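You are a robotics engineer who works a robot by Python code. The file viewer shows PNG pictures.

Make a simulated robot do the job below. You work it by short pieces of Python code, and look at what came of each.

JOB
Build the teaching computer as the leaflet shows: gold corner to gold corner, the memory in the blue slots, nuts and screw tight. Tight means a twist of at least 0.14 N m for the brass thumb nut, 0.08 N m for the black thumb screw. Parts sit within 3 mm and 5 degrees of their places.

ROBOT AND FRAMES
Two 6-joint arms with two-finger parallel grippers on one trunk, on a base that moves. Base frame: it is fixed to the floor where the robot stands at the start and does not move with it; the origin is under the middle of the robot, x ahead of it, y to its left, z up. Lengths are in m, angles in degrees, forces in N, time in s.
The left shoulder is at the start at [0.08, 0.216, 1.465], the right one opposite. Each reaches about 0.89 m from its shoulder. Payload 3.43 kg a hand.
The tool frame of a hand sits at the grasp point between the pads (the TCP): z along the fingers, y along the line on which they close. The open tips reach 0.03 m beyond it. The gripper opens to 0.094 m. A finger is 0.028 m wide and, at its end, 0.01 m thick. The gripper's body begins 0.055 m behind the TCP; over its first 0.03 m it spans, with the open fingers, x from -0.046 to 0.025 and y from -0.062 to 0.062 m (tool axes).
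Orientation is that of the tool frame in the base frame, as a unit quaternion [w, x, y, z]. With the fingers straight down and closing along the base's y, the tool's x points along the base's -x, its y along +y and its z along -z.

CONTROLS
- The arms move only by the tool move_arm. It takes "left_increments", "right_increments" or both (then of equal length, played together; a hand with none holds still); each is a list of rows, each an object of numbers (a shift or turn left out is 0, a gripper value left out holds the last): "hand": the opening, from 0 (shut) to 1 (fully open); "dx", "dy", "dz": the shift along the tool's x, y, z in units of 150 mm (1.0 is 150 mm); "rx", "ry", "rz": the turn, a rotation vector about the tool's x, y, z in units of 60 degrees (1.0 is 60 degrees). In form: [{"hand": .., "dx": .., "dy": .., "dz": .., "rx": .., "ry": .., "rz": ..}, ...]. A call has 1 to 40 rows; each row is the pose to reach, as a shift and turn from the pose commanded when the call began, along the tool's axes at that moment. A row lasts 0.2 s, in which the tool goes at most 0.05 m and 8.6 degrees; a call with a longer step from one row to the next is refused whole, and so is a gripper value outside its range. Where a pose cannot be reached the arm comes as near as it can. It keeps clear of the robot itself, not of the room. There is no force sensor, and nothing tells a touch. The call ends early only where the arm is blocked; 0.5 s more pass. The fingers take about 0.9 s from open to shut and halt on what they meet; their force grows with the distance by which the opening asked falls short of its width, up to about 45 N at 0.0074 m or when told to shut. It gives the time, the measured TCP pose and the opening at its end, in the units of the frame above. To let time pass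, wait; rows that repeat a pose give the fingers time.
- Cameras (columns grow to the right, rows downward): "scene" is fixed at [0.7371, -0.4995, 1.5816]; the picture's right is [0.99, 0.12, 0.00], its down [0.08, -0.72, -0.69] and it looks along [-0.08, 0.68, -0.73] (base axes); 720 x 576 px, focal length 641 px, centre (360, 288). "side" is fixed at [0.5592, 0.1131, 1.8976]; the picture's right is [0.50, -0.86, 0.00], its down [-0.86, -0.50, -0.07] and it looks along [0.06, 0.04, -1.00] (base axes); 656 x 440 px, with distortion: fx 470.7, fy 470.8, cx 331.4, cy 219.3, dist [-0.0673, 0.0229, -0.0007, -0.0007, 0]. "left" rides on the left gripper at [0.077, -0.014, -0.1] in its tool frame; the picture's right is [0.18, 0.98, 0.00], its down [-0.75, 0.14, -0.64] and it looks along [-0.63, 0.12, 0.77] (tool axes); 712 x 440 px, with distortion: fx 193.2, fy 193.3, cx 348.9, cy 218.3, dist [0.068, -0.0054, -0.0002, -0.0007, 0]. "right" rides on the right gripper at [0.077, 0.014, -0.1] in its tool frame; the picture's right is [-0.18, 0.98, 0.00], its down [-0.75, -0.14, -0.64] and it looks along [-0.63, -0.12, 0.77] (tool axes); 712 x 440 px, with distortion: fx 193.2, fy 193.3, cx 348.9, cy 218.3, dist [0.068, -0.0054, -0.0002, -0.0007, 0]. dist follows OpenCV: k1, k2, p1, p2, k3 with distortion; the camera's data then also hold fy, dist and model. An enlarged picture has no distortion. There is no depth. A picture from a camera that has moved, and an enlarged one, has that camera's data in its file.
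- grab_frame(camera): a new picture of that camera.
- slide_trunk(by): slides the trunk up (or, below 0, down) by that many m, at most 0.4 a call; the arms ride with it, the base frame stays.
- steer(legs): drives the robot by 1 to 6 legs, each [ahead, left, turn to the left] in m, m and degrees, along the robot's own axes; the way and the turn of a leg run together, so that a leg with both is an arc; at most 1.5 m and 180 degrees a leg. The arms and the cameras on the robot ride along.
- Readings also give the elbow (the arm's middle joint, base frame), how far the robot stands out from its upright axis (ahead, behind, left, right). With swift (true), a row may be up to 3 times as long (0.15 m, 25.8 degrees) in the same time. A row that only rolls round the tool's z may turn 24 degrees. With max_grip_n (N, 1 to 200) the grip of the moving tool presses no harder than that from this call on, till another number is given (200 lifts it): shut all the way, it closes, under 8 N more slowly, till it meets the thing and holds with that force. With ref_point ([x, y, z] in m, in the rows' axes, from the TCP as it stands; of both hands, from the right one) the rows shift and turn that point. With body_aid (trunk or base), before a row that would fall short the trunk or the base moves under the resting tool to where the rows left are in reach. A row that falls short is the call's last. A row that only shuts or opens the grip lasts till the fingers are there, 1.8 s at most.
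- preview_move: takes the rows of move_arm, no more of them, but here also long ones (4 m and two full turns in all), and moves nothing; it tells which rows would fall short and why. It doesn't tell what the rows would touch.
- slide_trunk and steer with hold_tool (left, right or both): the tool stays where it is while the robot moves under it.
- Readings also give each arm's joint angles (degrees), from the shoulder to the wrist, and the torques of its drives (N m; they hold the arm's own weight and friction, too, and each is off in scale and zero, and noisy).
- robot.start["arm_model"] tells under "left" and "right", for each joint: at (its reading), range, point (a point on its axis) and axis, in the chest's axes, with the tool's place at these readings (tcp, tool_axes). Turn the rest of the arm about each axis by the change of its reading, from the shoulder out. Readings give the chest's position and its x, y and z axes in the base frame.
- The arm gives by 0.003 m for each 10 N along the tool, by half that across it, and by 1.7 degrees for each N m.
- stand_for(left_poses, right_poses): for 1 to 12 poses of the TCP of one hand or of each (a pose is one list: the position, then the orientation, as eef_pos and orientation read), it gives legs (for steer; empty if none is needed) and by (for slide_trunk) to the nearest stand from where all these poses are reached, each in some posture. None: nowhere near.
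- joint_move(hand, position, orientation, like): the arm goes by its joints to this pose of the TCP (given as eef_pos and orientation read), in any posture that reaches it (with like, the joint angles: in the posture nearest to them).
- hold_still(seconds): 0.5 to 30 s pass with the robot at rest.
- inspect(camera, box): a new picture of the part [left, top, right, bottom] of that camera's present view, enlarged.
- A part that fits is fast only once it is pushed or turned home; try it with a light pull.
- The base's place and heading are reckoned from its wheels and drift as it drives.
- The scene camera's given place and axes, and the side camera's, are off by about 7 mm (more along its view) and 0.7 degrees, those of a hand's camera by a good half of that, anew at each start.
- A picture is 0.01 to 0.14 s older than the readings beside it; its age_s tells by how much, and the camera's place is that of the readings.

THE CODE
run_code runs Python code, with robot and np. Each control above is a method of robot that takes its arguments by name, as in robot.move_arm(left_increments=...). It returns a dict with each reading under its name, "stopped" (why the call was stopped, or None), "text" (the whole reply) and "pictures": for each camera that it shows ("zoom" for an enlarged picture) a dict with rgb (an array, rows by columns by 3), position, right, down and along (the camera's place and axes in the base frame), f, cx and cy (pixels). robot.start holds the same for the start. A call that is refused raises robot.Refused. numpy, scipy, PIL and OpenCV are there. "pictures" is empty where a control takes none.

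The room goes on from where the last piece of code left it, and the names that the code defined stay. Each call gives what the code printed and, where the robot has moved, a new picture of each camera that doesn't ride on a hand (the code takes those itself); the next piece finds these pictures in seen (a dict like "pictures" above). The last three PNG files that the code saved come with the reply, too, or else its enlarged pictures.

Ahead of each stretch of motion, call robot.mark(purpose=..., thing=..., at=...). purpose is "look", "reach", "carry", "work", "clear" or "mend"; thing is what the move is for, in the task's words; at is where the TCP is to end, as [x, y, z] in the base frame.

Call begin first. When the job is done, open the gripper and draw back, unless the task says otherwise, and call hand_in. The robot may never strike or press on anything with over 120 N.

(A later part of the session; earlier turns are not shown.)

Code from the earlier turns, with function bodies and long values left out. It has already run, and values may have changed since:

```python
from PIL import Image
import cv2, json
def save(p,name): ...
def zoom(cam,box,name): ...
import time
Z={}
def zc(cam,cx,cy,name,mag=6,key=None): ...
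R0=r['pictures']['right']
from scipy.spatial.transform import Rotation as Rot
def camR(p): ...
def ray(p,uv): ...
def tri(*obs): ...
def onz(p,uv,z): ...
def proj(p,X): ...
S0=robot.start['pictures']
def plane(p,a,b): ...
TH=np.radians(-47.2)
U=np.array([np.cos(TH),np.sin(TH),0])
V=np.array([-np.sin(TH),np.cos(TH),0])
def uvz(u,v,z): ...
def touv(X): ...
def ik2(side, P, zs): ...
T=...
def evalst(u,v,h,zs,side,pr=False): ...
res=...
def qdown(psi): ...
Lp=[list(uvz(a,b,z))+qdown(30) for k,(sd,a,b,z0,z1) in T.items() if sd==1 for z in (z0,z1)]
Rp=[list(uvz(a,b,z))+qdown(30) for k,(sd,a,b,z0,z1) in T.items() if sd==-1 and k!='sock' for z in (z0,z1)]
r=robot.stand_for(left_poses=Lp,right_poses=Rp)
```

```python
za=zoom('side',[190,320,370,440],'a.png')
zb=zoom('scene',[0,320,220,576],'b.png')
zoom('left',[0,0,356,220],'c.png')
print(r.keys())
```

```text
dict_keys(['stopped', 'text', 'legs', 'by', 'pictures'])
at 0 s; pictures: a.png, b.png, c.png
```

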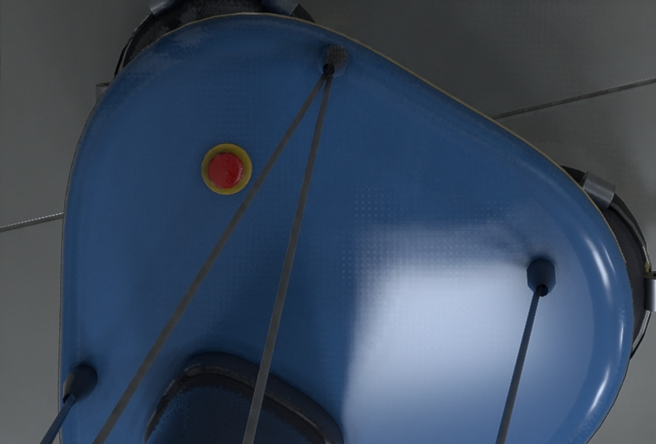

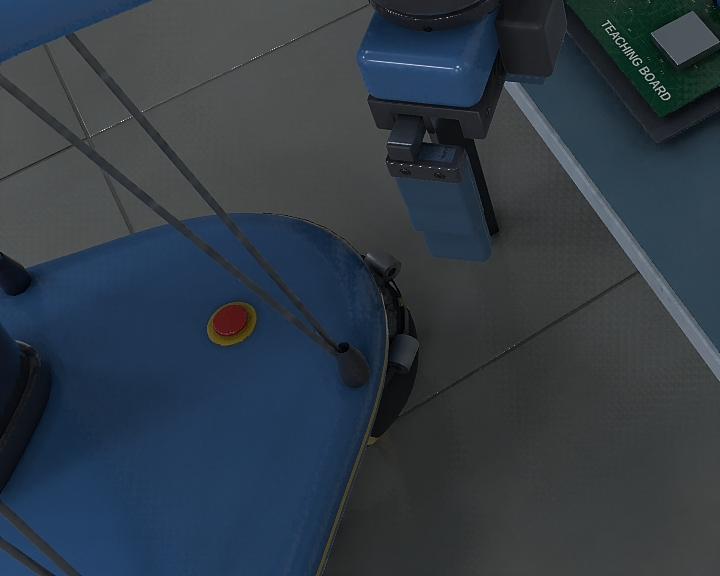

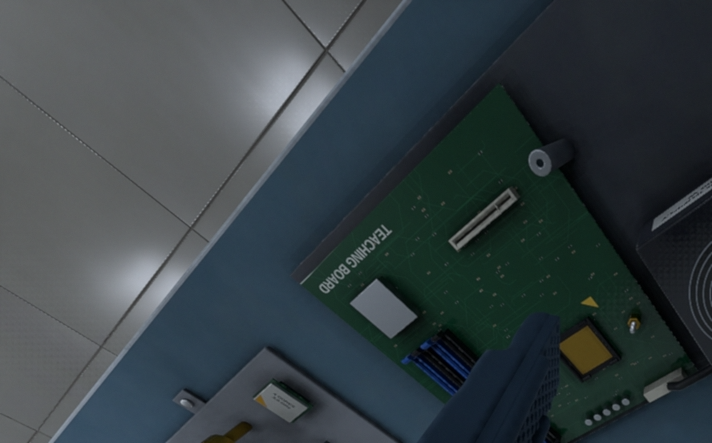

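```python
for sa in [((333,350),(0,78)),((335,343),(72,37))]:
  for sb in [((324,80),(98,443)),((328,80),(248,443))]:
    n1,o1=plane(zb,*sa);n2,o2=plane(za,*sb)
    print(sa,sb,[np.linalg.solve(np.array([n1,n2,[0,0,1]]),[n1@o1,n2@o2,z]) for z in (0.25,0.72,1.4)])
print(tri((zb,(343,347)),(za,(329,69))), onz(za,(541,290),0.25),onz(za,(72,398),0.25),onz(za,(200,370),0.25),onz(za,(310,410),0.25))
for P in (Lp,):
    print(robot.stand_for(left_poses=Lp)['text'])
print(robot.stand_for(right_poses=Rp)['text'])
```

```text
((333, 350), (0, 78)) ((324, 80), (98, 443)) [array([0.1928, 0.12  , 0.25  ]), array([-0.0136,  0.1275,  0.72  ]), array([-0.3122,  0.1384,  1.4   ])]
((333, 350), (0, 78)) ((328, 80), (248, 443)) [array([0.2019, 0.1149, 0.25  ]), array([0.117 , 0.0534, 0.72  ]), array([-0.0059, -0.0355,  1.4   ])]
((335, 343), (72, 37)) ((324, 80), (98, 443)) [array([0.2003, 0.1198, 0.25  ]), array([0.1017, 0.124 , 0.72  ]), array([-0.0409,  0.1301,  1.4   ])]
((335, 343), (72, 37)) ((328, 80), (248, 443)) [array([0.2052, 0.116 , 0.25  ]), array([0.1704, 0.0709, 0.72  ]), array([0.1201, 0.0056, 1.4   ])]
(array([0.2139, 0.1175, 0.2782]), [np.float64(8.19), np.float64(8.19)]) [ 0.1393 -0.1598  0.25  ] [-0.1713  0.1746  0.25  ] [-0.088  0.083  0.25 ] [-0.067  -0.0262  0.25  ]
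legs: [[0.225, 0.075, 0.0]]
by: -0.1
legs: [[0.3, -0.15, 0.0], [0.0, 0.0, 60.0]]
by: -0.1
at 0 s; pictures: scene, side
```

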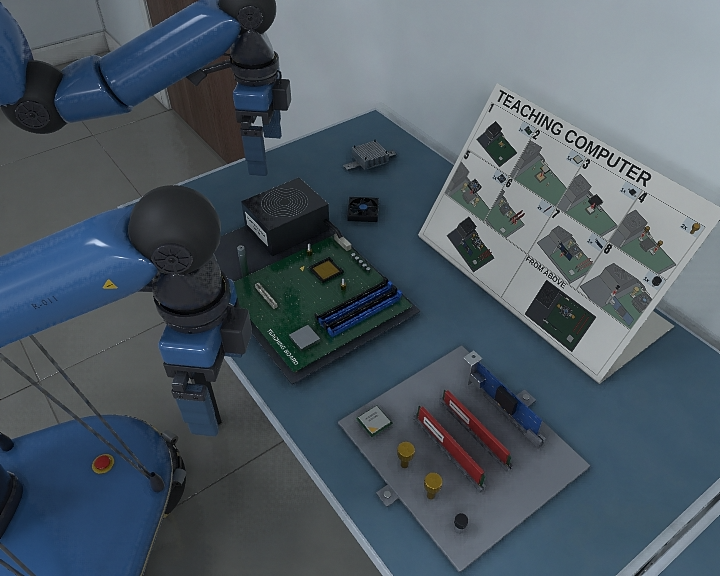

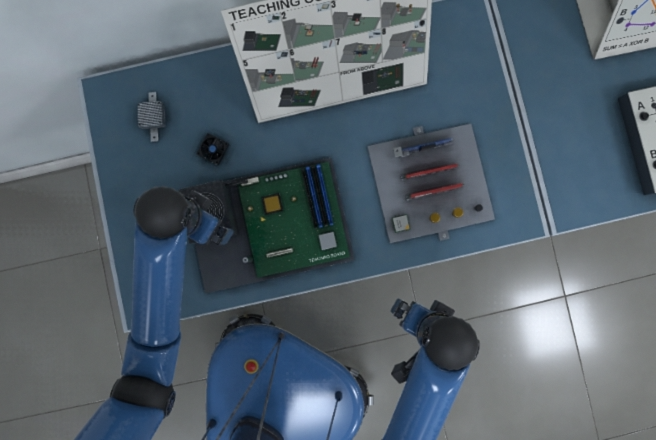

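```python
zc('scene',368,160,'x.png',key='sc_hs')
zc('scene',363,208,'x.png',key='sc_fan')
zc('scene',440,505,'a.png',key='sc_screw')
zc('scene',290,215,'x.png',key='sc_psu')
zc('side',150,116,'x.png',key='si_hs2')
zc('side',213,150,'x.png',key='si_fan')
zc('side',320,245,'x.png',key='si_chip')
zc('scene',305,340,'x.png',key='sc_chip')
zc('scene',200,395,'b.png',key='sc_handR0')
zc('scene',258,135,'c.png',key='sc_handL0')
import os; os.remove('x.png')
r=robot.grab_frame(camera='right')
for k,v in r.items():
    if k not in('pictures','text'): print(k,v)
for k,v in robot.start.items():
    if k not in('pictures','text','arm_model'): print(k,v)
p=r['pictures']['right']; print([p[k].tolist() for k in ('position','right','down','along')])
```

```text
stopped None
taken 
stopped None
time_s 0.0
left_eef_pos [0.4844, 0.3494, 1.019]
left_orientation [0.0, 0.0, 1.0, 0.0]
left_grip_width 0.0942
left_joint angles [18.2, 13.8, 0.0, 101.3, 0.0, -115.1, -18.2]
left_joint torques [0.36, 12.77, -0.03, 8.16, 0.12, 0.0, -0.17]
left_elbow [0.1952, 0.2511, 1.1225]
right_eef_pos [0.534, -0.1042, 1.0169]
right_orientation [0.001, 0.0, 1.0, 0.001]
right_grip_width 0.0941
right_joint angles [-13.8, 20.0, 0.0, 92.3, 0.0, -112.3, 13.8]
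right_joint torques [-0.19, 15.72, 0.66, 6.75, 0.26, 0.03, -0.05]
right_elbow [0.2342, -0.1777, 1.1359]
trunk travel left (down, up) [-0.796, 0.044]
robot x, y, heading [-0.0037, -0.0026, -0.1]
stands out [0.58, 0.332, 0.411, 0.304]
chest position [-0.0005, -0.0003, 1.4644]
chest axes [[1.0, 0.0, -0.0002], [0.0, 1.0, 0.0], [0.0002, 0.0, 1.0]]
[[0.4557, -0.0893, 1.1173], [0.1831, 0.9831, 0.0004], [0.7547, -0.1407, 0.6408], [0.6301, -0.117, -0.7677]]
at 0 s; pictures: a.png, b.png, c.png
```

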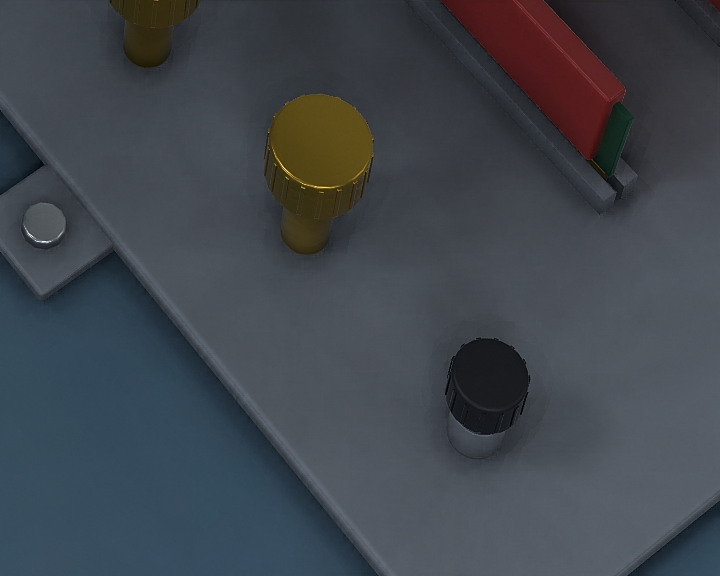

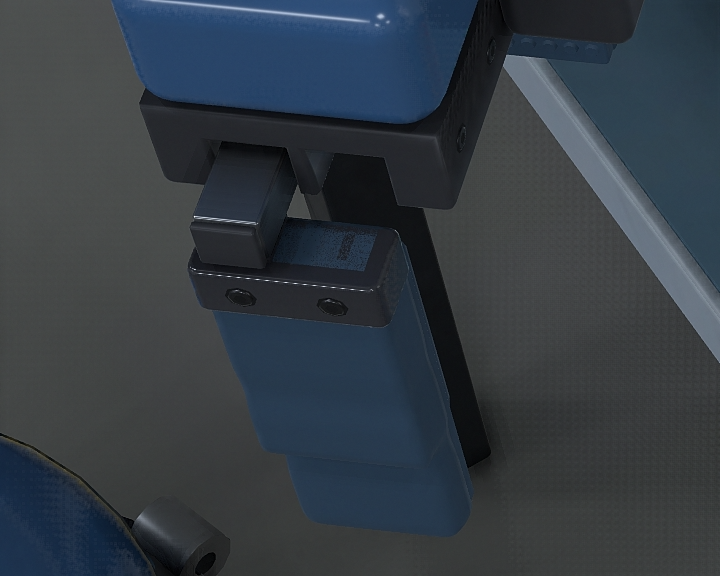

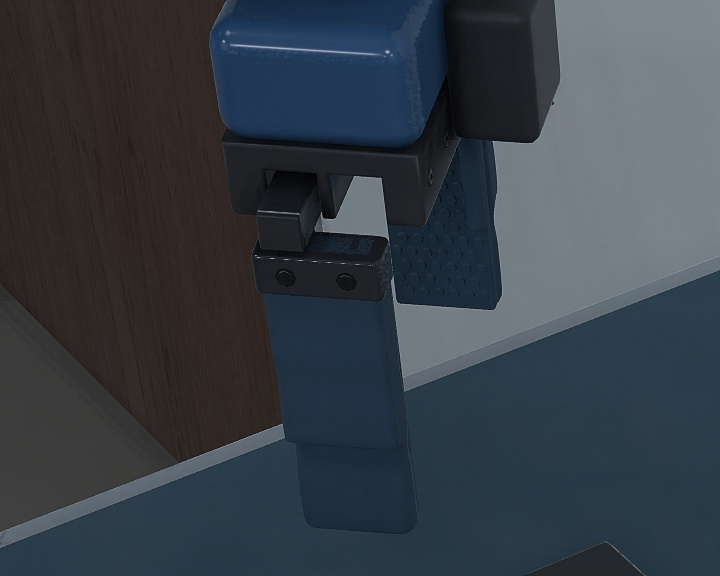

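```python
Z['R0_fing']=zoom('right',[190,120,520,320],'a.png')
Z['L0_fing']=zoom('left',[190,130,520,330],'b.png')
Z['L0_board']=zoom('left',[150,30,400,230],'c.png')
Z['R0_board']=zoom('right',[450,0,712,210],'x.png');os.remove('x.png')
```

```text
at 0 s; pictures: a.png, b.png, c.png
```

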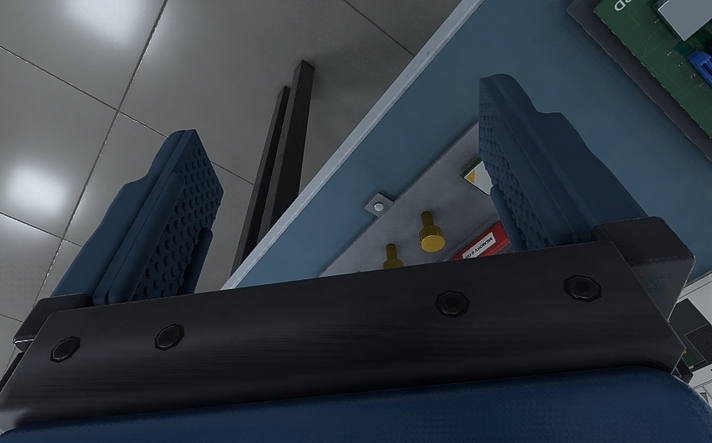

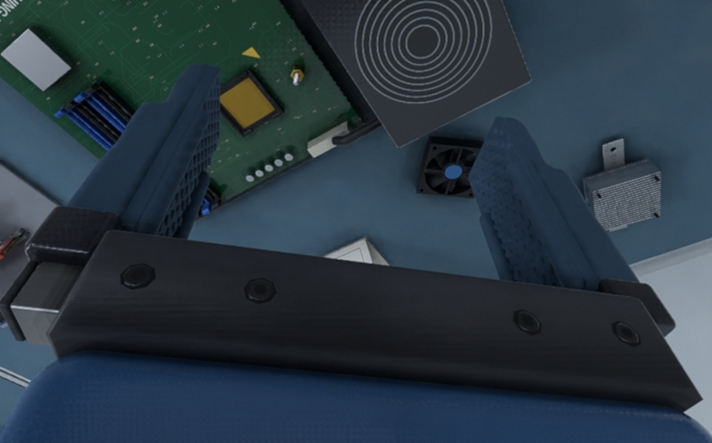

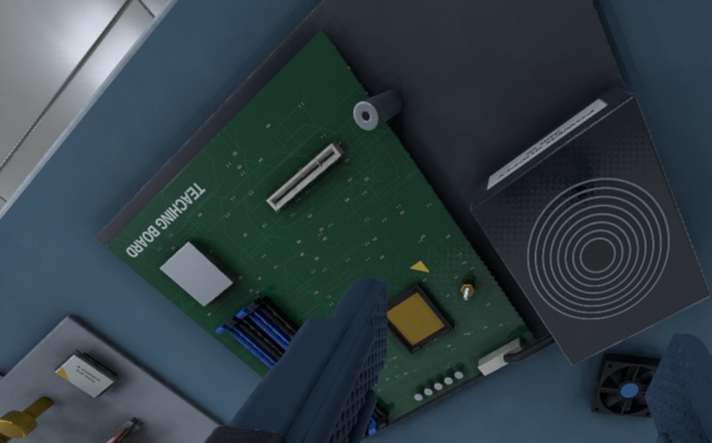

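```python
Lb=Z['L0_board']
print(tri((Lb,(366,115)),(Z['sc_pci'],(233,105))),tri((Lb,(366,115)),(Z['si_pci'],(151,280))))
print(tri((Lb,(467,296)),(Z['sc_sock'],(234.5,146))),tri((Lb,(467,296)),(Z['si_sock'],(147,258))))
print(tri((Z['R0_fing'],(433,242)),(Z['sc_cpu'],(397,312))),tri((Z['R0_fing'],(433,242)),(Z['si_cpu'],(298,295))))
print(tri((Z['L0_fing'],(453,172)),(Z['si_hs'],(511,334))))
print('edge by right cam',touv(onz(Z['R0_fing'],(470,0),0.75)),touv(onz(Z['R0_fing'],(225,285),0.75)))
print(evalst(.18,.2,10,1.38,0,True))
```

```text
(array([0.4475, 0.2668, 0.8437]), [np.float64(2.96), np.float64(2.96)]) (array([0.4506, 0.2712, 0.8523]), [np.float64(2.09), np.float64(2.09)])
(array([0.5518, 0.327 , 0.8089]), [np.float64(3.54), np.float64(3.54)]) (array([0.5555, 0.3303, 0.8098]), [np.float64(1.67), np.float64(1.67)])
(array([ 0.7489, -0.0593,  0.813 ]), [np.float64(2.93), np.float64(2.93)]) (array([ 0.7562, -0.0546,  0.8071]), [np.float64(1.74), np.float64(1.74)])
(array([0.6347, 0.4889, 0.78  ]), [np.float64(1.46), np.float64(1.46)])
edge by right cam [0.3859 0.4046 0.75  ] [0.7995 0.4034 0.75  ]
cpu 0.795 [22.6   2.33 90.77 93.11  0.53]
cpu 0.88 [ 22.6    3.28 104.98 108.26   0.47]
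sock 0.805 [57.42 31.23 50.99 82.22  0.65]
sock 0.88 [57.42 29.27 67.86 97.13  0.61]
st1 0.85 [62.41 34.85 52.97 87.82  0.64]
st1 0.91 [62.41 34.13 65.01 99.14  0.61]
screw 0.79 [-1.9  14.62 74.11 88.73  0.59]
screw 0.9 [ -1.9   15.22  93.09 108.32   0.52]
card 0.82 [16.6  37.99 41.84 79.83  0.66]
card 0.91 [16.6  35.11 63.3  98.42  0.62]
post 0.87 [ 72.51  19.03  82.14 101.17   0.56]
post 0.92 [ 72.51  20.28  89.34 109.63   0.54]
dimm 0.82 [44.15 20.4  71.12 91.52  0.6 ]
dimm 0.9 [ 44.15  20.87  84.8  105.67   0.55]
hs 0.785 [44.49 37.03 36.92 73.96  0.67]
hs 0.87 [44.49 32.03 61.45 93.48  0.62]
fan 0.78 [29.62 10.2  78.32 88.52  0.57]
fan 0.89 [ 29.62  10.73  97.44 108.17   0.51]
sockL 0.81 [  2.92 -11.26 107.43  96.17   0.46]
sockL 0.89 [  2.92  -9.73 120.52 110.8    0.4 ]
4.203912734451222
at 0 s; pictures: none, as the robot has not moved
```

```python
def show(r,sides=('left','right')):
    print('t',r['time_s'],'stopped',r['stopped'])
    for s in sides:
        print(s,r[s+'_eef_pos'],r[s+'_orientation'],'w',r[s+'_grip_width'],'q',r[s+'_joint angles'],'tau',r[s+'_joint torques'])
    print('base',r['robot x, y, heading'],'chest',r['chest position'],r['chest axes'])
robot.mark(purpose='reach',thing='processor and the other parts on the table',at=[0.813,-0.006,0.933])
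r=robot.steer(legs=[[0.269,-0.0195,10]]);print(r['text'])
if not r['stopped']:
    r=robot.slide_trunk(by=-0.08);print(r['text'])
```

```text
time_s: 3.5
left_eef_pos: [0.6808, 0.4313, 1.0177]
left_orientation: [-0.001, -0.088, 0.996, 0.001]
left_grip_width: 0.0942
left_joint angles: [18.2, 13.8, 0.0, 101.3, 0.0, -115.2, -18.2]
left_joint torques: [0.08, 12.37, 0.12, 7.97, 0.1, -0.03, -0.14]
left_elbow: [0.4119, 0.2908, 1.12]
right_eef_pos: [0.8072, -0.0064, 1.0168]
right_orientation: [-0.001, -0.088, 0.996, 0.0]
right_grip_width: 0.0941
right_joint angles: [-13.8, 20.0, 0.0, 92.3, 0.0, -112.3, 13.8]
right_joint torques: [-0.39, 16.0, 0.6, 6.71, 0.38, 0.06, -0.08]
right_elbow: [0.5263, -0.1304, 1.137]
trunk travel left (down, up): [-0.796, 0.044]
robot x, y, heading: [0.2643, 0.0028, 10.1]
stands out: [0.581, 0.409, 0.411, 0.322]
chest position: [0.2652, 0.0032, 1.4653]
chest axes: [[0.9848, 0.1739, -0.0009], [-0.1739, 0.9848, 0.0001], [0.0009, 0.0, 1.0]]
time_s: 5.1
left_eef_pos: [0.6807, 0.4312, 0.939]
left_orientation: [0.0, -0.088, 0.996, 0.001]
left_grip_width: 0.0942
left_joint angles: [18.2, 13.9, 0.0, 101.3, 0.0, -115.3, -18.2]
left_joint torques: [0.08, 12.35, 0.11, 8.4, 0.12, 0.09, -0.12]
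left_elbow: [0.4127, 0.2894, 1.0415]
right_eef_pos: [0.807, -0.0064, 0.9375]
right_orientation: [0.0, -0.088, 0.996, 0.0]
right_grip_width: 0.0941
right_joint angles: [-13.9, 20.0, 0.0, 92.4, 0.0, -112.4, 13.8]
right_joint torques: [-0.53, 15.17, 0.75, 6.68, 0.29, 0.11, -0.06]
right_elbow: [0.5275, -0.1296, 1.0572]
trunk travel left (down, up): [-0.716, 0.124]
robot x, y, heading: [0.2643, 0.0028, 10.1]
stands out: [0.58, 0.409, 0.411, 0.322]
chest position: [0.2637, 0.0036, 1.3841]
chest axes: [[0.9848, 0.174, -0.0002], [-0.174, 0.9848, -0.0001], [0.0002, 0.0001, 1.0]]
at 5 s; pictures: scene, side
```

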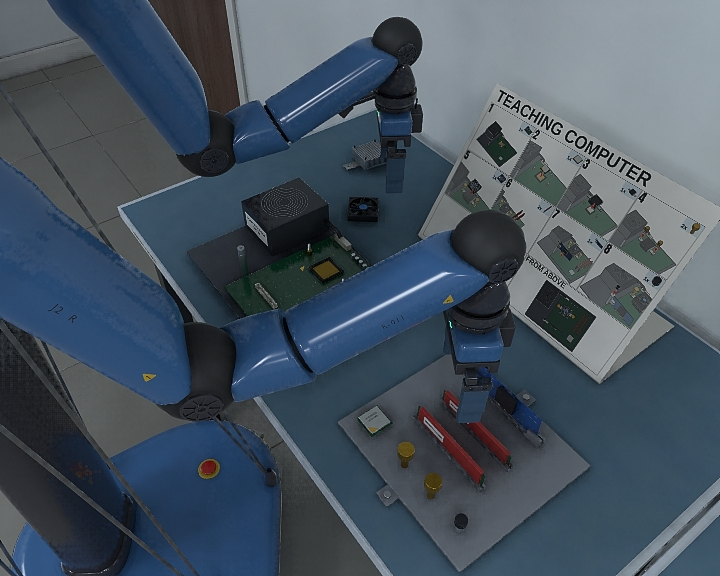

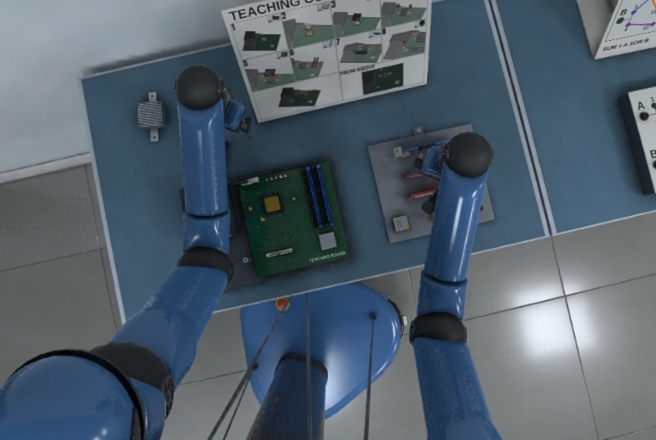

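```python
LAST=r
SIZE={'scene':(720,576),'side':(656,440),'left':(712,440),'right':(712,440)}
def insp(cam,box):
    W,H=SIZE[cam];b=[int(round(x)) for x in box]
    dx=max(0,-b[0])-max(0,b[2]-W);dy=max(0,-b[1])-max(0,b[3]-H)
    b=[b[0]+dx,b[1]+dy,b[2]+dx,b[3]+dy]
    z=robot.inspect(camera=cam,box=b)['pictures']['zoom'];z['cam']=cam;return z
def mosaic(cam,box,mag=4):
    W,H=SIZE[cam];w=W/mag;h=H/mag
    nx=max(1,int(np.ceil((box[2]-box[0]-w)/(w*0.8)))+1);ny=max(1,int(np.ceil((box[3]-box[1]-h)/(h*0.8)))+1)
    xs=np.linspace(box[0],box[2]-w,nx) if nx>1 else [(box[0]+box[2]-w)/2]
    ys=np.linspace(box[1],box[3]-h,ny) if ny>1 else [(box[1]+box[3]-h)/2]
    tiles=[insp(cam,[x,y,x+w,y+h]) for y in ys for x in xs]
    F=max(t['f'] for t in tiles)
    x0=min(-t['cx']/t['f'] for t in tiles);x1=max((W-1-t['cx'])/t['f'] for t in tiles)
    y0=min(-t['cy']/t['f'] for t in tiles);y1=max((H-1-t['cy'])/t['f'] for t in tiles)
    Wm=int((x1-x0)*F);Hm=int((y1-y0)*F);cx=-x0*F;cy=-y0*F
    acc=np.zeros((Hm,Wm,3),np.float32);ws=np.zeros((Hm,Wm),np.float32)
    wt=np.minimum.outer(np.minimum(np.arange(H),np.arange(H)[::-1]),np.minimum(np.arange(W),np.arange(W)[::-1])).astype(np.float32)
    wt=np.clip(wt-2,0,30)**2
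    for t in tiles:
        s=F/t['f'];M=np.array([[s,0,cx-s*t['cx']],[0,s,cy-s*t['cy']]])
        ww=cv2.warpAffine(wt,M,(Wm,Hm));acc+=cv2.warpAffine(t['rgb'].astype(np.float32),M,(Wm,Hm),flags=cv2.INTER_CUBIC)*ww[...,None];ws+=ww
    p={k:tiles[0][k] for k in('position','right','down','along')}
    p.update(f=F,cx=cx,cy=cy,rgb=np.clip(acc/np.maximum(ws,1e-6)[...,None],0,255).astype(np.uint8),cam=cam,n=len(tiles),
             spread=float(np.ptp([t['position'] for t in tiles],axis=0).max()))
    return p
t0=time.time()
Z['R1']=mosaic('right',[150,10,600,260],4);print(Z['R1']['rgb'].shape,Z['R1']['n'],Z['R1']['spread'],time.time()-t0)
Z['L1']=mosaic('left',[150,10,600,260],4)
save(Z['R1'],'a.png');save(Z['L1'],'b.png')
for k in('R1','L1'):print({a:b for a,b in Z[k].items() if a!='rgb'})
```

```text
(1020, 1834, 3) 9 0.0 15.330915689468384
{'position': array([ 0.7294, -0.0057,  1.0374]), 'right': array([ 0.0089,  0.9999, -0.0018]), 'down': array([ 0.7666, -0.0056,  0.6421]), 'along': array([ 0.6421, -0.0072, -0.7665]), 'f': 823.2, 'cx': 817.4198391420912, 'cy': 846.8468640240842, 'cam': 'right', 'n': 9, 'spread': 0.0}
{'position': array([0.6057, 0.4037, 1.0373]), 'right': array([-0.3534,  0.9355, -0.0003]), 'down': array([0.7174, 0.2712, 0.6417]), 'along': array([ 0.6004,  0.2266, -0.7669]), 'f': 823.2, 'cx': 817.4198391420912, 'cy': 846.8468640240842, 'cam': 'left', 'n': 9, 'spread': 0.0}
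at 5 s; pictures: a.png, b.png
```

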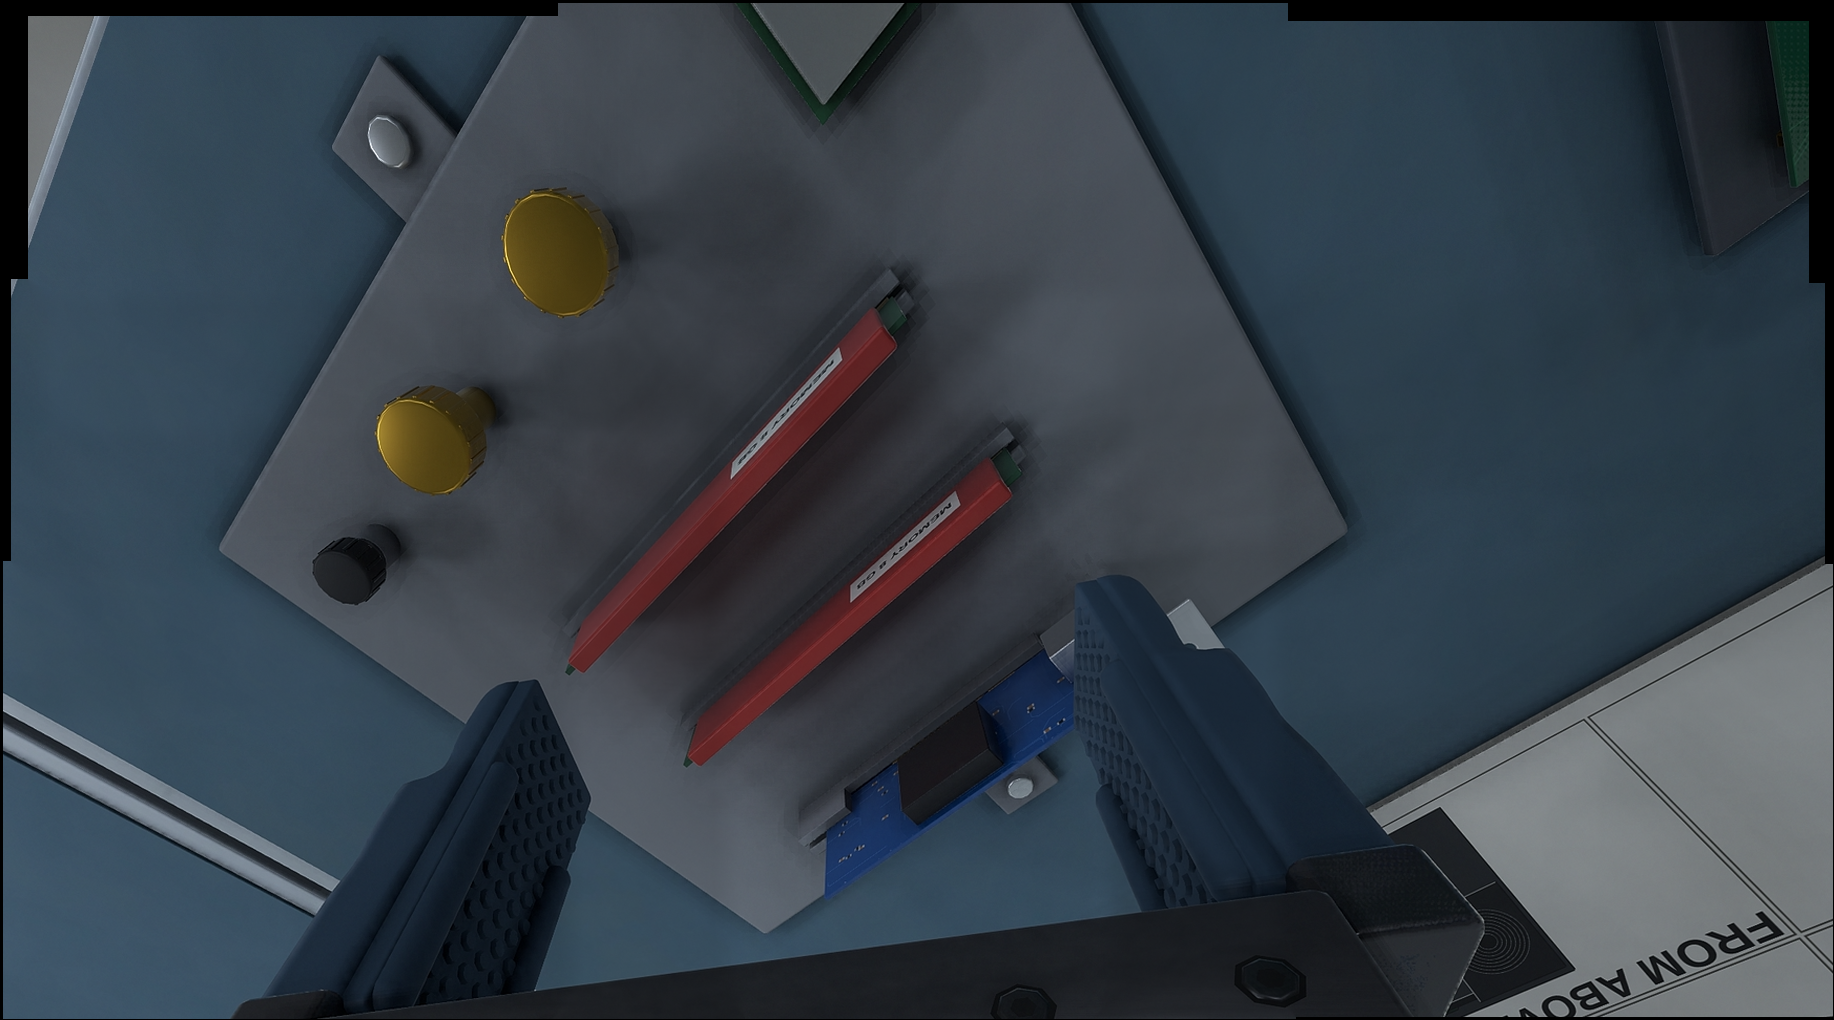

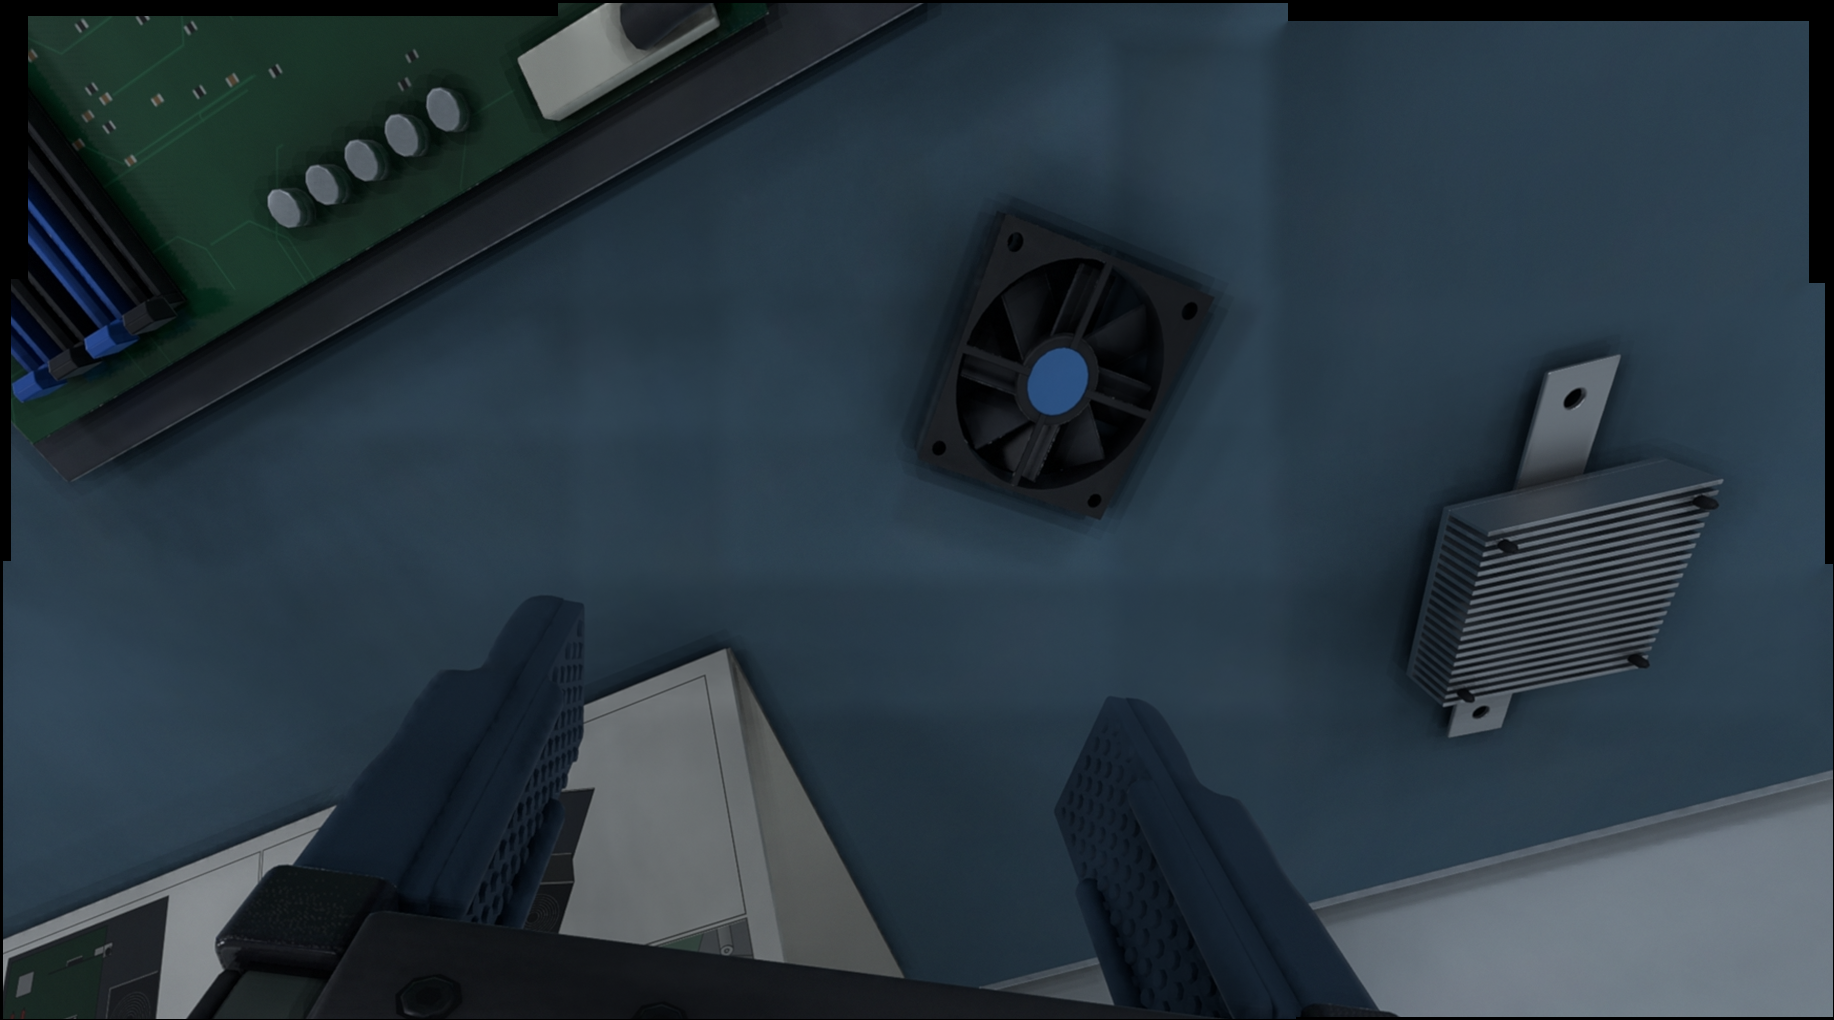

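```python
for k in Z:
    if 'cam' not in Z[k]:
        Z[k]['cam']={'sc':'scene','si':'side','R0':'right','L0':'left'}[k[:2]]
CAL={c:np.zeros(6) for c in SIZE}   # rot (cam frame), pos (cam frame)
PD={}  # per-pose corrections for hand pictures
def posekey(p): return (p['cam'],)+tuple(np.round(p['position'],4))+tuple(np.round(p['right'],4))
def pose(p,cal=None,pd=None):
    c=(cal or CAL)[p['cam']];R=p.get('_R')
    if R is None: R=p['_R']=camR(p)
    o=np.array(p['position'],float)+R@c[3:];R2=R@Rot.from_rotvec(c[:3]).as_matrix()
    d=(PD if pd is None else pd).get(posekey(p))
    if d is not None:
        o=o+d[3:];R2=Rot.from_rotvec(d[:3]).as_matrix()@R2
    return o,R2
def P(p,X,ps=None):
    o,R=ps or pose(p);c=(np.atleast_2d(X)-o)@R
    return np.stack([p['f']*c[:,0]/c[:,2]+p['cx'],p['f']*c[:,1]/c[:,2]+p['cy']],1)
def RAY(p,uv):
    o,R=pose(p);d=R@np.array([(uv[0]-p['cx'])/p['f'],(uv[1]-p['cy'])/p['f'],1]);return o,d/np.linalg.norm(d)
def ONZ(p,uv,z):
    o,d=RAY(p,uv);return o+d*(z-o[2])/d[2]
def TRI(*obs):
    A=np.zeros((3,3));b=np.zeros(3);rs=[]
    for p,uv in obs:
        if isinstance(p,str):p=Z[p]
        o,d=RAY(p,uv);M=np.eye(3)-np.outer(d,d);A+=M;b+=M@o;rs.append((o,M))
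    X=np.linalg.solve(A,b); return X,[float(round(1000*np.linalg.norm(M@(X-o)),2)) for o,M in rs]
OBS={}
def ob(n,**kw): OBS.setdefault(n,{}).update({k:np.array(v,float) for k,v in kw.items()})
ob('stud1',sc_sock=(234.5,146),si_sock=(147,258));ob('stud2',sc_sock=(438.5,351),si_sock=(409,201))
ob('g1',sc_sock=(257,290),si_sock=(250,283));ob('g2',sc_sock=(352,244),si_sock=(232,201));ob('g3',sc_sock=(416,308),si_sock=(315,184))
ob('post',sc_pci=(233,105),si_pci=(151,280));ob('key1',sc_dimm=(364,255),si_dimm=(303,200));ob('key2',sc_dimm=(418,309),si_dimm=(365,185))
ob('nut1',sc_cpu=(397,312),si_cpu=(298,295),R1=(557,254));ob('nut2',sc_cpu=(560,501),si_cpu=(435,264),R1=(428,446))
ob('screw',sc_screw=(489,375),si_cpu=(562,237),R1=(343,574))
ob('cardhole',sc_card=(171,27),si_ram=(131,138));ob('boltB',sc_card=(488,269),si_ram=(259,16),R1=(1020,788));ob('boltF',sc_screw=(44,222),si_cpu=(350,401),R1=(388,141))
ob('l1TL',R1=(843,361),sc_ram=(118,177));ob('l1BL',R1=(837,348),sc_ram=(111,210));ob('l1TR',R1=(731,478),sc_ram=(232,297));ob('l1BR',R1=(733,461),sc_ram=(225,333))
ob('l2TL',R1=(960,505),sc_ram=(270,77));ob('l2BL',R1=(955,492),sc_ram=(265,108));ob('l2TR',R1=(850,602),sc_ram=(385,195));ob('l2BR',R1=(851,586),sc_ram=(381,226))
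ob('cpuBR',R1=(824,104),sc_cpu=(303,148),si_cpu=(127,281))
for i,(a,b,c) in enumerate(zip([(443,110),(402,135),(362,160),(323,184),(285,208)],[(500,208),(522,229),(544,250),(567,271),(590,293)],[(250,88),(277,83),(305,76),(332,70),(359,64)])): ob('cap%d'%i,L1=a,sc_sock=b,si_sock=c)
for i,(a,b) in enumerate(zip([(1015,241),(1189,311),(1094,500),(938,448),(1058,381)],[(536,413),(429,360),(485,254),(591,307),(511,334)])): ob('fan%d'%i,L1=a,si_hs=b)
ob('hsF',L1=(1574,397),si_hs=(166,267));ob('hsB',L1=(1480,712),si_hs=(151,20))
def enh(rgb,g=0.6): return (255*(rgb/255.)**g).astype(np.uint8)
Image.fromarray(np.hstack([enh(Z['sc_hs']['rgb']),enh(Z['sc_fan']['rgb'])])).save('a.png')
Z['sc_handR1']=insp('scene',[420,335,540,431]);Z['sc_handL1']=insp('scene',[338,110,458,206])
Image.fromarray(np.hstack([enh(Z['sc_handR1']['rgb']),enh(Z['sc_handL1']['rgb'])])).save('b.png')
```

```text
at 5 s; pictures: a.png, b.png
```

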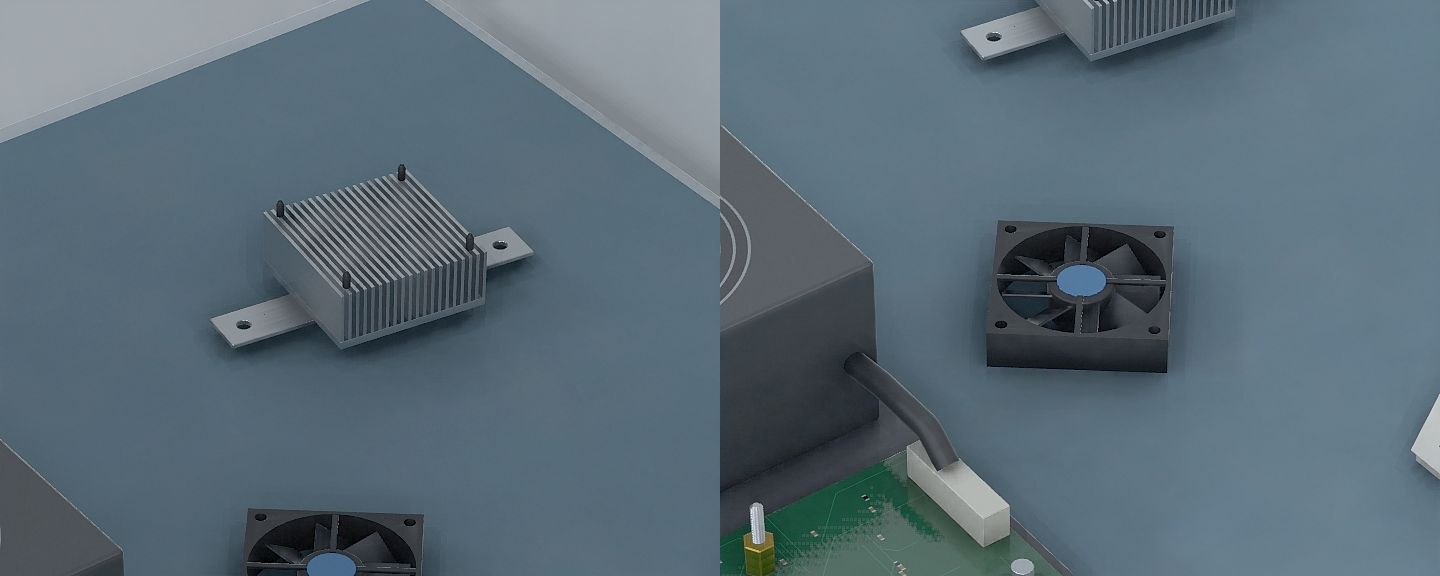

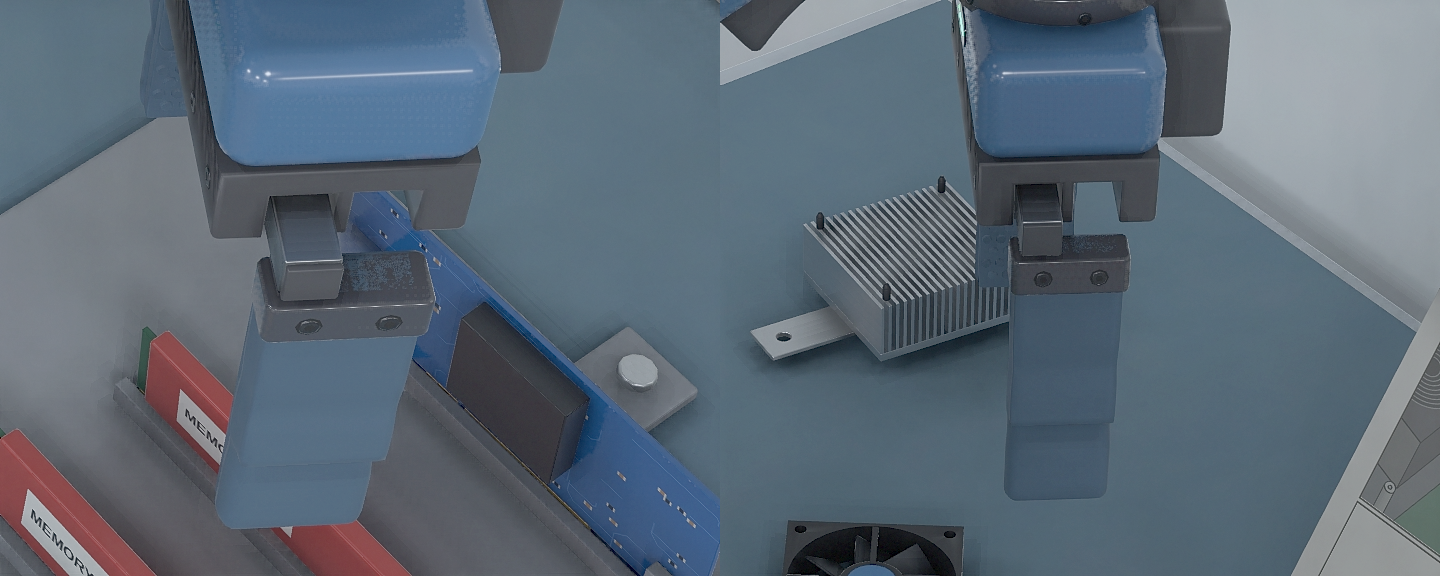

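```python
ob('hsF',sc_hs=(244,324));ob('hsB',sc_hs=(500,244))
for i,a in enumerate([(281,324),(290,229),(440,234),(434,330),(361,280)]): ob('fan%d'%i,sc_fan=a)
MNT={}
for s,sg in(('left',1),('right',-1)):
    M=np.array([[sg*0.1837,0.983,0],[-0.754,sg*0.1409,-0.6416],[-0.6307,sg*0.1179,0.767]]).T
    u_,s_,vt=np.linalg.svd(M);MNT[s]=(np.array([0.077,-sg*0.0144,-0.1]),u_@vt)
def toolpose(p):
    t,M=MNT[p['cam']];Rt=camR(p)@M.T;o=np.array(p['position'])-Rt@t
    d=PD.get(posekey(p))
    if d is not None:
        Q=Rot.from_rotvec(d[:3]).as_matrix();o=np.array(p['position'])+d[3:]-Q@Rt@t;Rt=Q@Rt
    return o,Rt
def camintool(s,cal=None):
    c=(cal or CAL)[s];t,M=MNT[s];return t+M@c[3:],M@Rot.from_rotvec(c[:3]).as_matrix()
# tool-frame points seen by hand cameras: (pic, point in tool frame, uv, sigma px)
TOBS=[('R1',(0.0135,-0.0471,0.03),(537,680),4),('R1',(-0.0135,-0.0471,0.03),(590,800),4),('R1',(0.0135,0.0471,0.03),(1076,583),4),('R1',(-0.0135,0.0471,0.03),(1074,712),6),
      ('L1',(0.0135,-0.0471,0.03),(584,604),4),('L1',(-0.0135,-0.0471,0.03),(583,738),6),('L1',(0.0135,0.0471,0.03),(1109,697),4),('L1',(-0.0135,0.0471,0.03),(1055,812),4)]
# fixed camera sees a tool-frame point: (fixed pic, hand pic of that moment, point, uv, sigma)
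FOBS=[]
PTS={};PLANE={}  # PLANE: point name -> name of common height
ZP={}
from scipy.sparse import lil_matrix
def BA(spos=0.0003,srot=0.0005,verbose=True,sig=1.0):
    names=[n for n in OBS if len(OBS[n])>=2]
    for n in names:
        if n not in PTS: PTS[n]=TRI(*OBS[n].items())[0]
    cams=list(SIZE);pk=sorted({posekey(Z[k]) for n in names for k in OBS[n] if Z[k]['cam'] in('left','right')})
    pl=sorted({PLANE[n] for n in names if n in PLANE})
    for q in pl:
        if q not in ZP: ZP[q]=np.mean([PTS[n][2] for n in names if PLANE.get(n)==q])
    bypic={}
    for i,n in enumerate(names):
        for k,uv in OBS[n].items(): bypic.setdefault(k,[]).append((i,uv))
    bypic={k:(np.array([a for a,b in v]),np.array([b for a,b in v])) for k,v in bypic.items()}
    pi=np.array([i for i,n in enumerate(names) if n in PLANE],int);pj=np.array([pl.index(PLANE[names[i]]) for i in pi],int)
    n0=24+6*len(pk);n1=n0+len(pl)
    x0=np.concatenate([CAL[c] for c in cams]+[PD.get(k,np.zeros(6)) for k in pk]+[[ZP[q] for q in pl]]+[PTS[n] for n in names])
    def unpack(x): return {c:x[6*i:6*i+6] for i,c in enumerate(cams)},{k:x[24+6*i:30+6*i] for i,k in enumerate(pk)},x[n0:n1],x[n1:].reshape(-1,3)
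    def rob(r): return r/np.sqrt(np.sqrt(1+(r/2.5)**2))
    def res(x,raw=False):
        cal,pd,zp,X=unpack(x);out=[];rw={}
        for k,(ii,uv) in bypic.items():
            e=P(Z[k],X[ii],pose(Z[k],cal,pd))-uv;rw[k]=e;out.append(rob(e.ravel()/sig))
        if raw: return rw
        out.append((X[pi,2]-zp[pj])/0.00005)
        for k,Xt,uv,s in TOBS: out.append((P(Z[k],np.array(Xt),camintool(Z[k]['cam'],cal))[0]-uv)/s)
        for k,kh,Xt,uv,s in FOBS:
            p=Z[kh];t,M=MNT[p['cam']];Rt=camR(p)@M.T;d=pd.get(posekey(p),np.zeros(6));Rt=Rot.from_rotvec(d[:3]).as_matrix()@Rt
            out.append((P(Z[k],np.array(p['position'])+d[3:]+Rt@(np.array(Xt)-t),pose(Z[k],cal,pd))[0]-uv)/s)
        for c in cams:
            a,b=(0.012,0.008) if c in('scene','side') else (0.007,0.004)
            out.append(cal[c][:3]/a);out.append(cal[c][3:]/b)
        for k in pk: out.append(pd[k][:3]/srot);out.append(pd[k][3:]/spos)
        return np.concatenate(out)
    x=x0.copy()
    for it in range(12):
        r0=res(x);J=np.zeros((len(r0),len(x)))
        for j in range(n1):
            d=x.copy();d[j]+=1e-6;J[:,j]=(res(d)-r0)/1e-6
        own=np.full(len(r0),-1);a=0
        for k,(ii,uv) in bypic.items(): own[a:a+2*len(ii)]=np.repeat(ii,2);a+=2*len(ii)
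        own[a:a+len(pi)]=pi;m=np.where(own>=0)[0]
        for j in range(3):
            d=x.copy();d[n1+j::3]+=1e-6;g=(res(d)-r0)/1e-6;J[m,n1+3*own[m]+j]=g[m]
        Hs=J.T@J;dx=-np.linalg.solve(Hs+1e-6*np.eye(len(x)),J.T@r0);st=1
        while (res(x+st*dx)**2).sum()>(r0**2).sum() and st>0.01: st/=2
        x=x+st*dx
        if np.abs(st*dx).max()<5e-6: break
    sd=np.sqrt(np.diag(np.linalg.inv(Hs)))
    cal,pd,zp,X=unpack(x);CAL.update({c:v.copy() for c,v in cal.items()});PD.update({k:v.copy() for k,v in pd.items()});ZP.update(zip(pl,zp));PTS.update(zip(names,X))
    rw=res(x,True)
    if verbose:
        for i,c in enumerate(cams): print(c,'rot',np.degrees(CAL[c][:3]).round(2),'pos',(1000*CAL[c][3:]).round(2),'sd',np.degrees(sd[6*i:6*i+3]).round(2),(1000*sd[6*i+3:6*i+6]).round(2))
        print('rms',{k:(len(e),float(np.sqrt((e**2).mean()).round(2))) for k,e in rw.items()})
        print('bad',[(k,names[i],e.round(1).tolist()) for k in rw for i,e in zip(bypic[k][0],rw[k]) if np.abs(e).max()>3.5][:25])
        print('planes',ZP)
        for s in('left','right'):print(s,'cam in tool',camintool(s)[0])
    return rw
rw=BA()
for n in PTS: print(n,PTS[n],touv(PTS[n]))
for k,Xt,uv,s in TOBS: print(k,P(Z[k],np.array(Xt),camintool(Z[k]['cam']))[0]-uv)
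for k,d in PD.items(): print(k[0],np.degrees(d[:3]),1000*d[3:])
```

```text
scene rot [ 0.45 -0.19 -0.24] pos [3.2  1.78 4.68] sd [0.18 0.21 0.23] [3.72 3.39 3.18]
side rot [-0.43  0.51 -0.29] pos [-4.21  0.68  2.65] sd [0.29 0.23 0.12] [4.7  5.53 2.4 ]
left rot [-0.12 -0.16 -0.26] pos [-3.75  0.49 -2.96] sd [0.3  0.23 0.17] [0.8  0.87 1.06]
right rot [-0.03  0.04 -0.05] pos [1.07 3.03 0.56] sd [0.28 0.28 0.18] [0.91 0.85 1.03]
rms {'sc_sock': (10, 0.94), 'si_sock': (10, 0.77), 'sc_pci': (1, 1.7), 'si_pci': (1, 0.13), 'sc_dimm': (2, 1.06), 'si_dimm': (2, 0.43), 'sc_cpu': (3, 0.43), 'si_cpu': (5, 2.78), 'R1': (14, 2.33), 'sc_screw': (2, 0.23), 'sc_card': (2, 3.7), 'si_ram': (2, 0.11), 'sc_ram': (8, 0.49), 'L1': (12, 4.46), 'si_hs': (7, 0.6), 'sc_fan': (5, 0.23), 'sc_hs': (2, 0.36)}
bad [('si_cpu', 'nut1', [-0.1, 3.8]), ('si_cpu', 'nut2', [-0.2, 3.7]), ('si_cpu', 'screw', [-0.4, 4.6]), ('si_cpu', 'boltF', [0.9, 3.9]), ('R1', 'nut1', [6.9, 0.4]), ('R1', 'nut2', [4.6, -0.9]), ('R1', 'screw', [4.4, 0.4]), ('R1', 'boltB', [3.7, 0.0]), ('R1', 'boltF', [5.0, -0.1]), ('R1', 'cpuBR', [4.5, -0.2]), ('sc_card', 'cardhole', [4.4, 0.0]), ('sc_card', 'boltB', [5.9, 0.0]), ('L1', 'cap0', [6.9, 5.4]), ('L1', 'cap1', [7.5, 5.1]), ('L1', 'cap2', [7.7, 5.5]), ('L1', 'cap3', [8.4, 5.7]), ('L1', 'cap4', [9.8, 5.3])]
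planes {}
left cam in tool [ 0.0778 -0.0184 -0.1026]
right cam in tool [ 0.0742  0.015  -0.1015]
stud1 [0.5508 0.319  0.8222] [0.1402 0.6209 0.8222]
stud2 [0.6212 0.2437 0.8212] [0.2432 0.6214 0.8212]
g1 [0.5627 0.2834 0.7994] [0.1744 0.6054 0.7994]
g2 [0.5868 0.3062 0.799 ] [0.174  0.6386 0.799 ]
g3 [0.6093 0.2815 0.7996] [0.2074 0.6383 0.7996]
post [0.4479 0.2618 0.855 ] [0.1122 0.5066 0.855 ]
key1 [0.6547 0.2101 0.8031] [0.2906 0.6232 0.8031]
key2 [0.672  0.1922 0.8033] [0.3156 0.6236 0.8033]
nut1 [ 0.7477 -0.0597  0.8216] [0.5519 0.5081 0.8216]
nut2 [ 0.7855 -0.0998  0.8212] [0.607  0.5085 0.8212]
screw [ 0.8229 -0.1407  0.8079] [0.6623 0.5082 0.8079]
cardhole [0.8352 0.0946 0.8357] [0.4981 0.677  0.8357]
boltB [0.9206 0.0735 0.779 ] [0.5716 0.7254 0.779 ]
boltF [ 0.7284 -0.1058  0.782 ] [0.5726 0.4626 0.782 ]
l1TL [0.77   0.0008 0.81  ] [0.5226 0.5655 0.81  ]
l1BL [ 0.7692 -0.0005  0.7977] [0.523  0.5641 0.7977]
l1TR [ 0.7969 -0.0283  0.8107] [0.5622 0.5655 0.8107]
l1BR [ 0.7966 -0.0289  0.7961] [0.5625 0.5649 0.7961]
l2TL [0.8041 0.0327 0.8101] [0.5224 0.6122 0.8101]
l2BL [0.8045 0.0329 0.7969] [0.5224 0.6126 0.7969]
l2TR [0.8314 0.0036 0.8097] [0.5622 0.6124 0.8097]
l2BR [0.8322 0.0042 0.7957] [0.5623 0.6135 0.7957]
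cpuBR [ 0.7231 -0.0026  0.7929] [0.4932 0.5288 0.7929]
cap0 [0.6281 0.3222 0.8033] [0.1903 0.6797 0.8033]
cap1 [0.6354 0.3142 0.8032] [0.2012 0.6797 0.8032]
cap2 [0.643  0.3062 0.8032] [0.2123 0.6798 0.8032]
cap3 [0.6506 0.2982 0.8032] [0.2232 0.68   0.8032]
cap4 [0.6581 0.2903 0.803 ] [0.2342 0.6801 0.803 ]
fan0 [0.6043 0.4497 0.7889] [0.0806 0.7489 0.7889]
fan1 [0.6009 0.4987 0.7888] [0.0424 0.7797 0.7888]
fan2 [0.6499 0.502  0.7888] [0.0732 0.8179 0.7888]
fan3 [0.6533 0.453  0.7888] [0.1115 0.7871 0.7888]
fan4 [0.6269 0.4758 0.7882] [0.0768 0.7833 0.7882]
hsF [0.5796 0.614  0.7822] [-0.0568  0.8424  0.7822]
hsB [0.6645 0.6742 0.782 ] [-0.0432  0.9456  0.782 ]
R1 [-0.4061 -1.9786]
R1 [ 0.6989 -1.863 ]
R1 [0.9665 1.0994]
R1 [ 0.5588 11.4217]
L1 [-0.608  -0.6846]
L1 [-0.378  -0.8769]
L1 [ 0.1831 -0.8939]
L1 [-0.3755 -0.3039]
left [ 0.0002 -0.0025  0.0009] [0.0496 0.0334 0.0448]
right [-0.0022  0.0016  0.0017] [-0.0476 -0.0412 -0.0344]
at 5 s; pictures: none, as the robot has not moved
```

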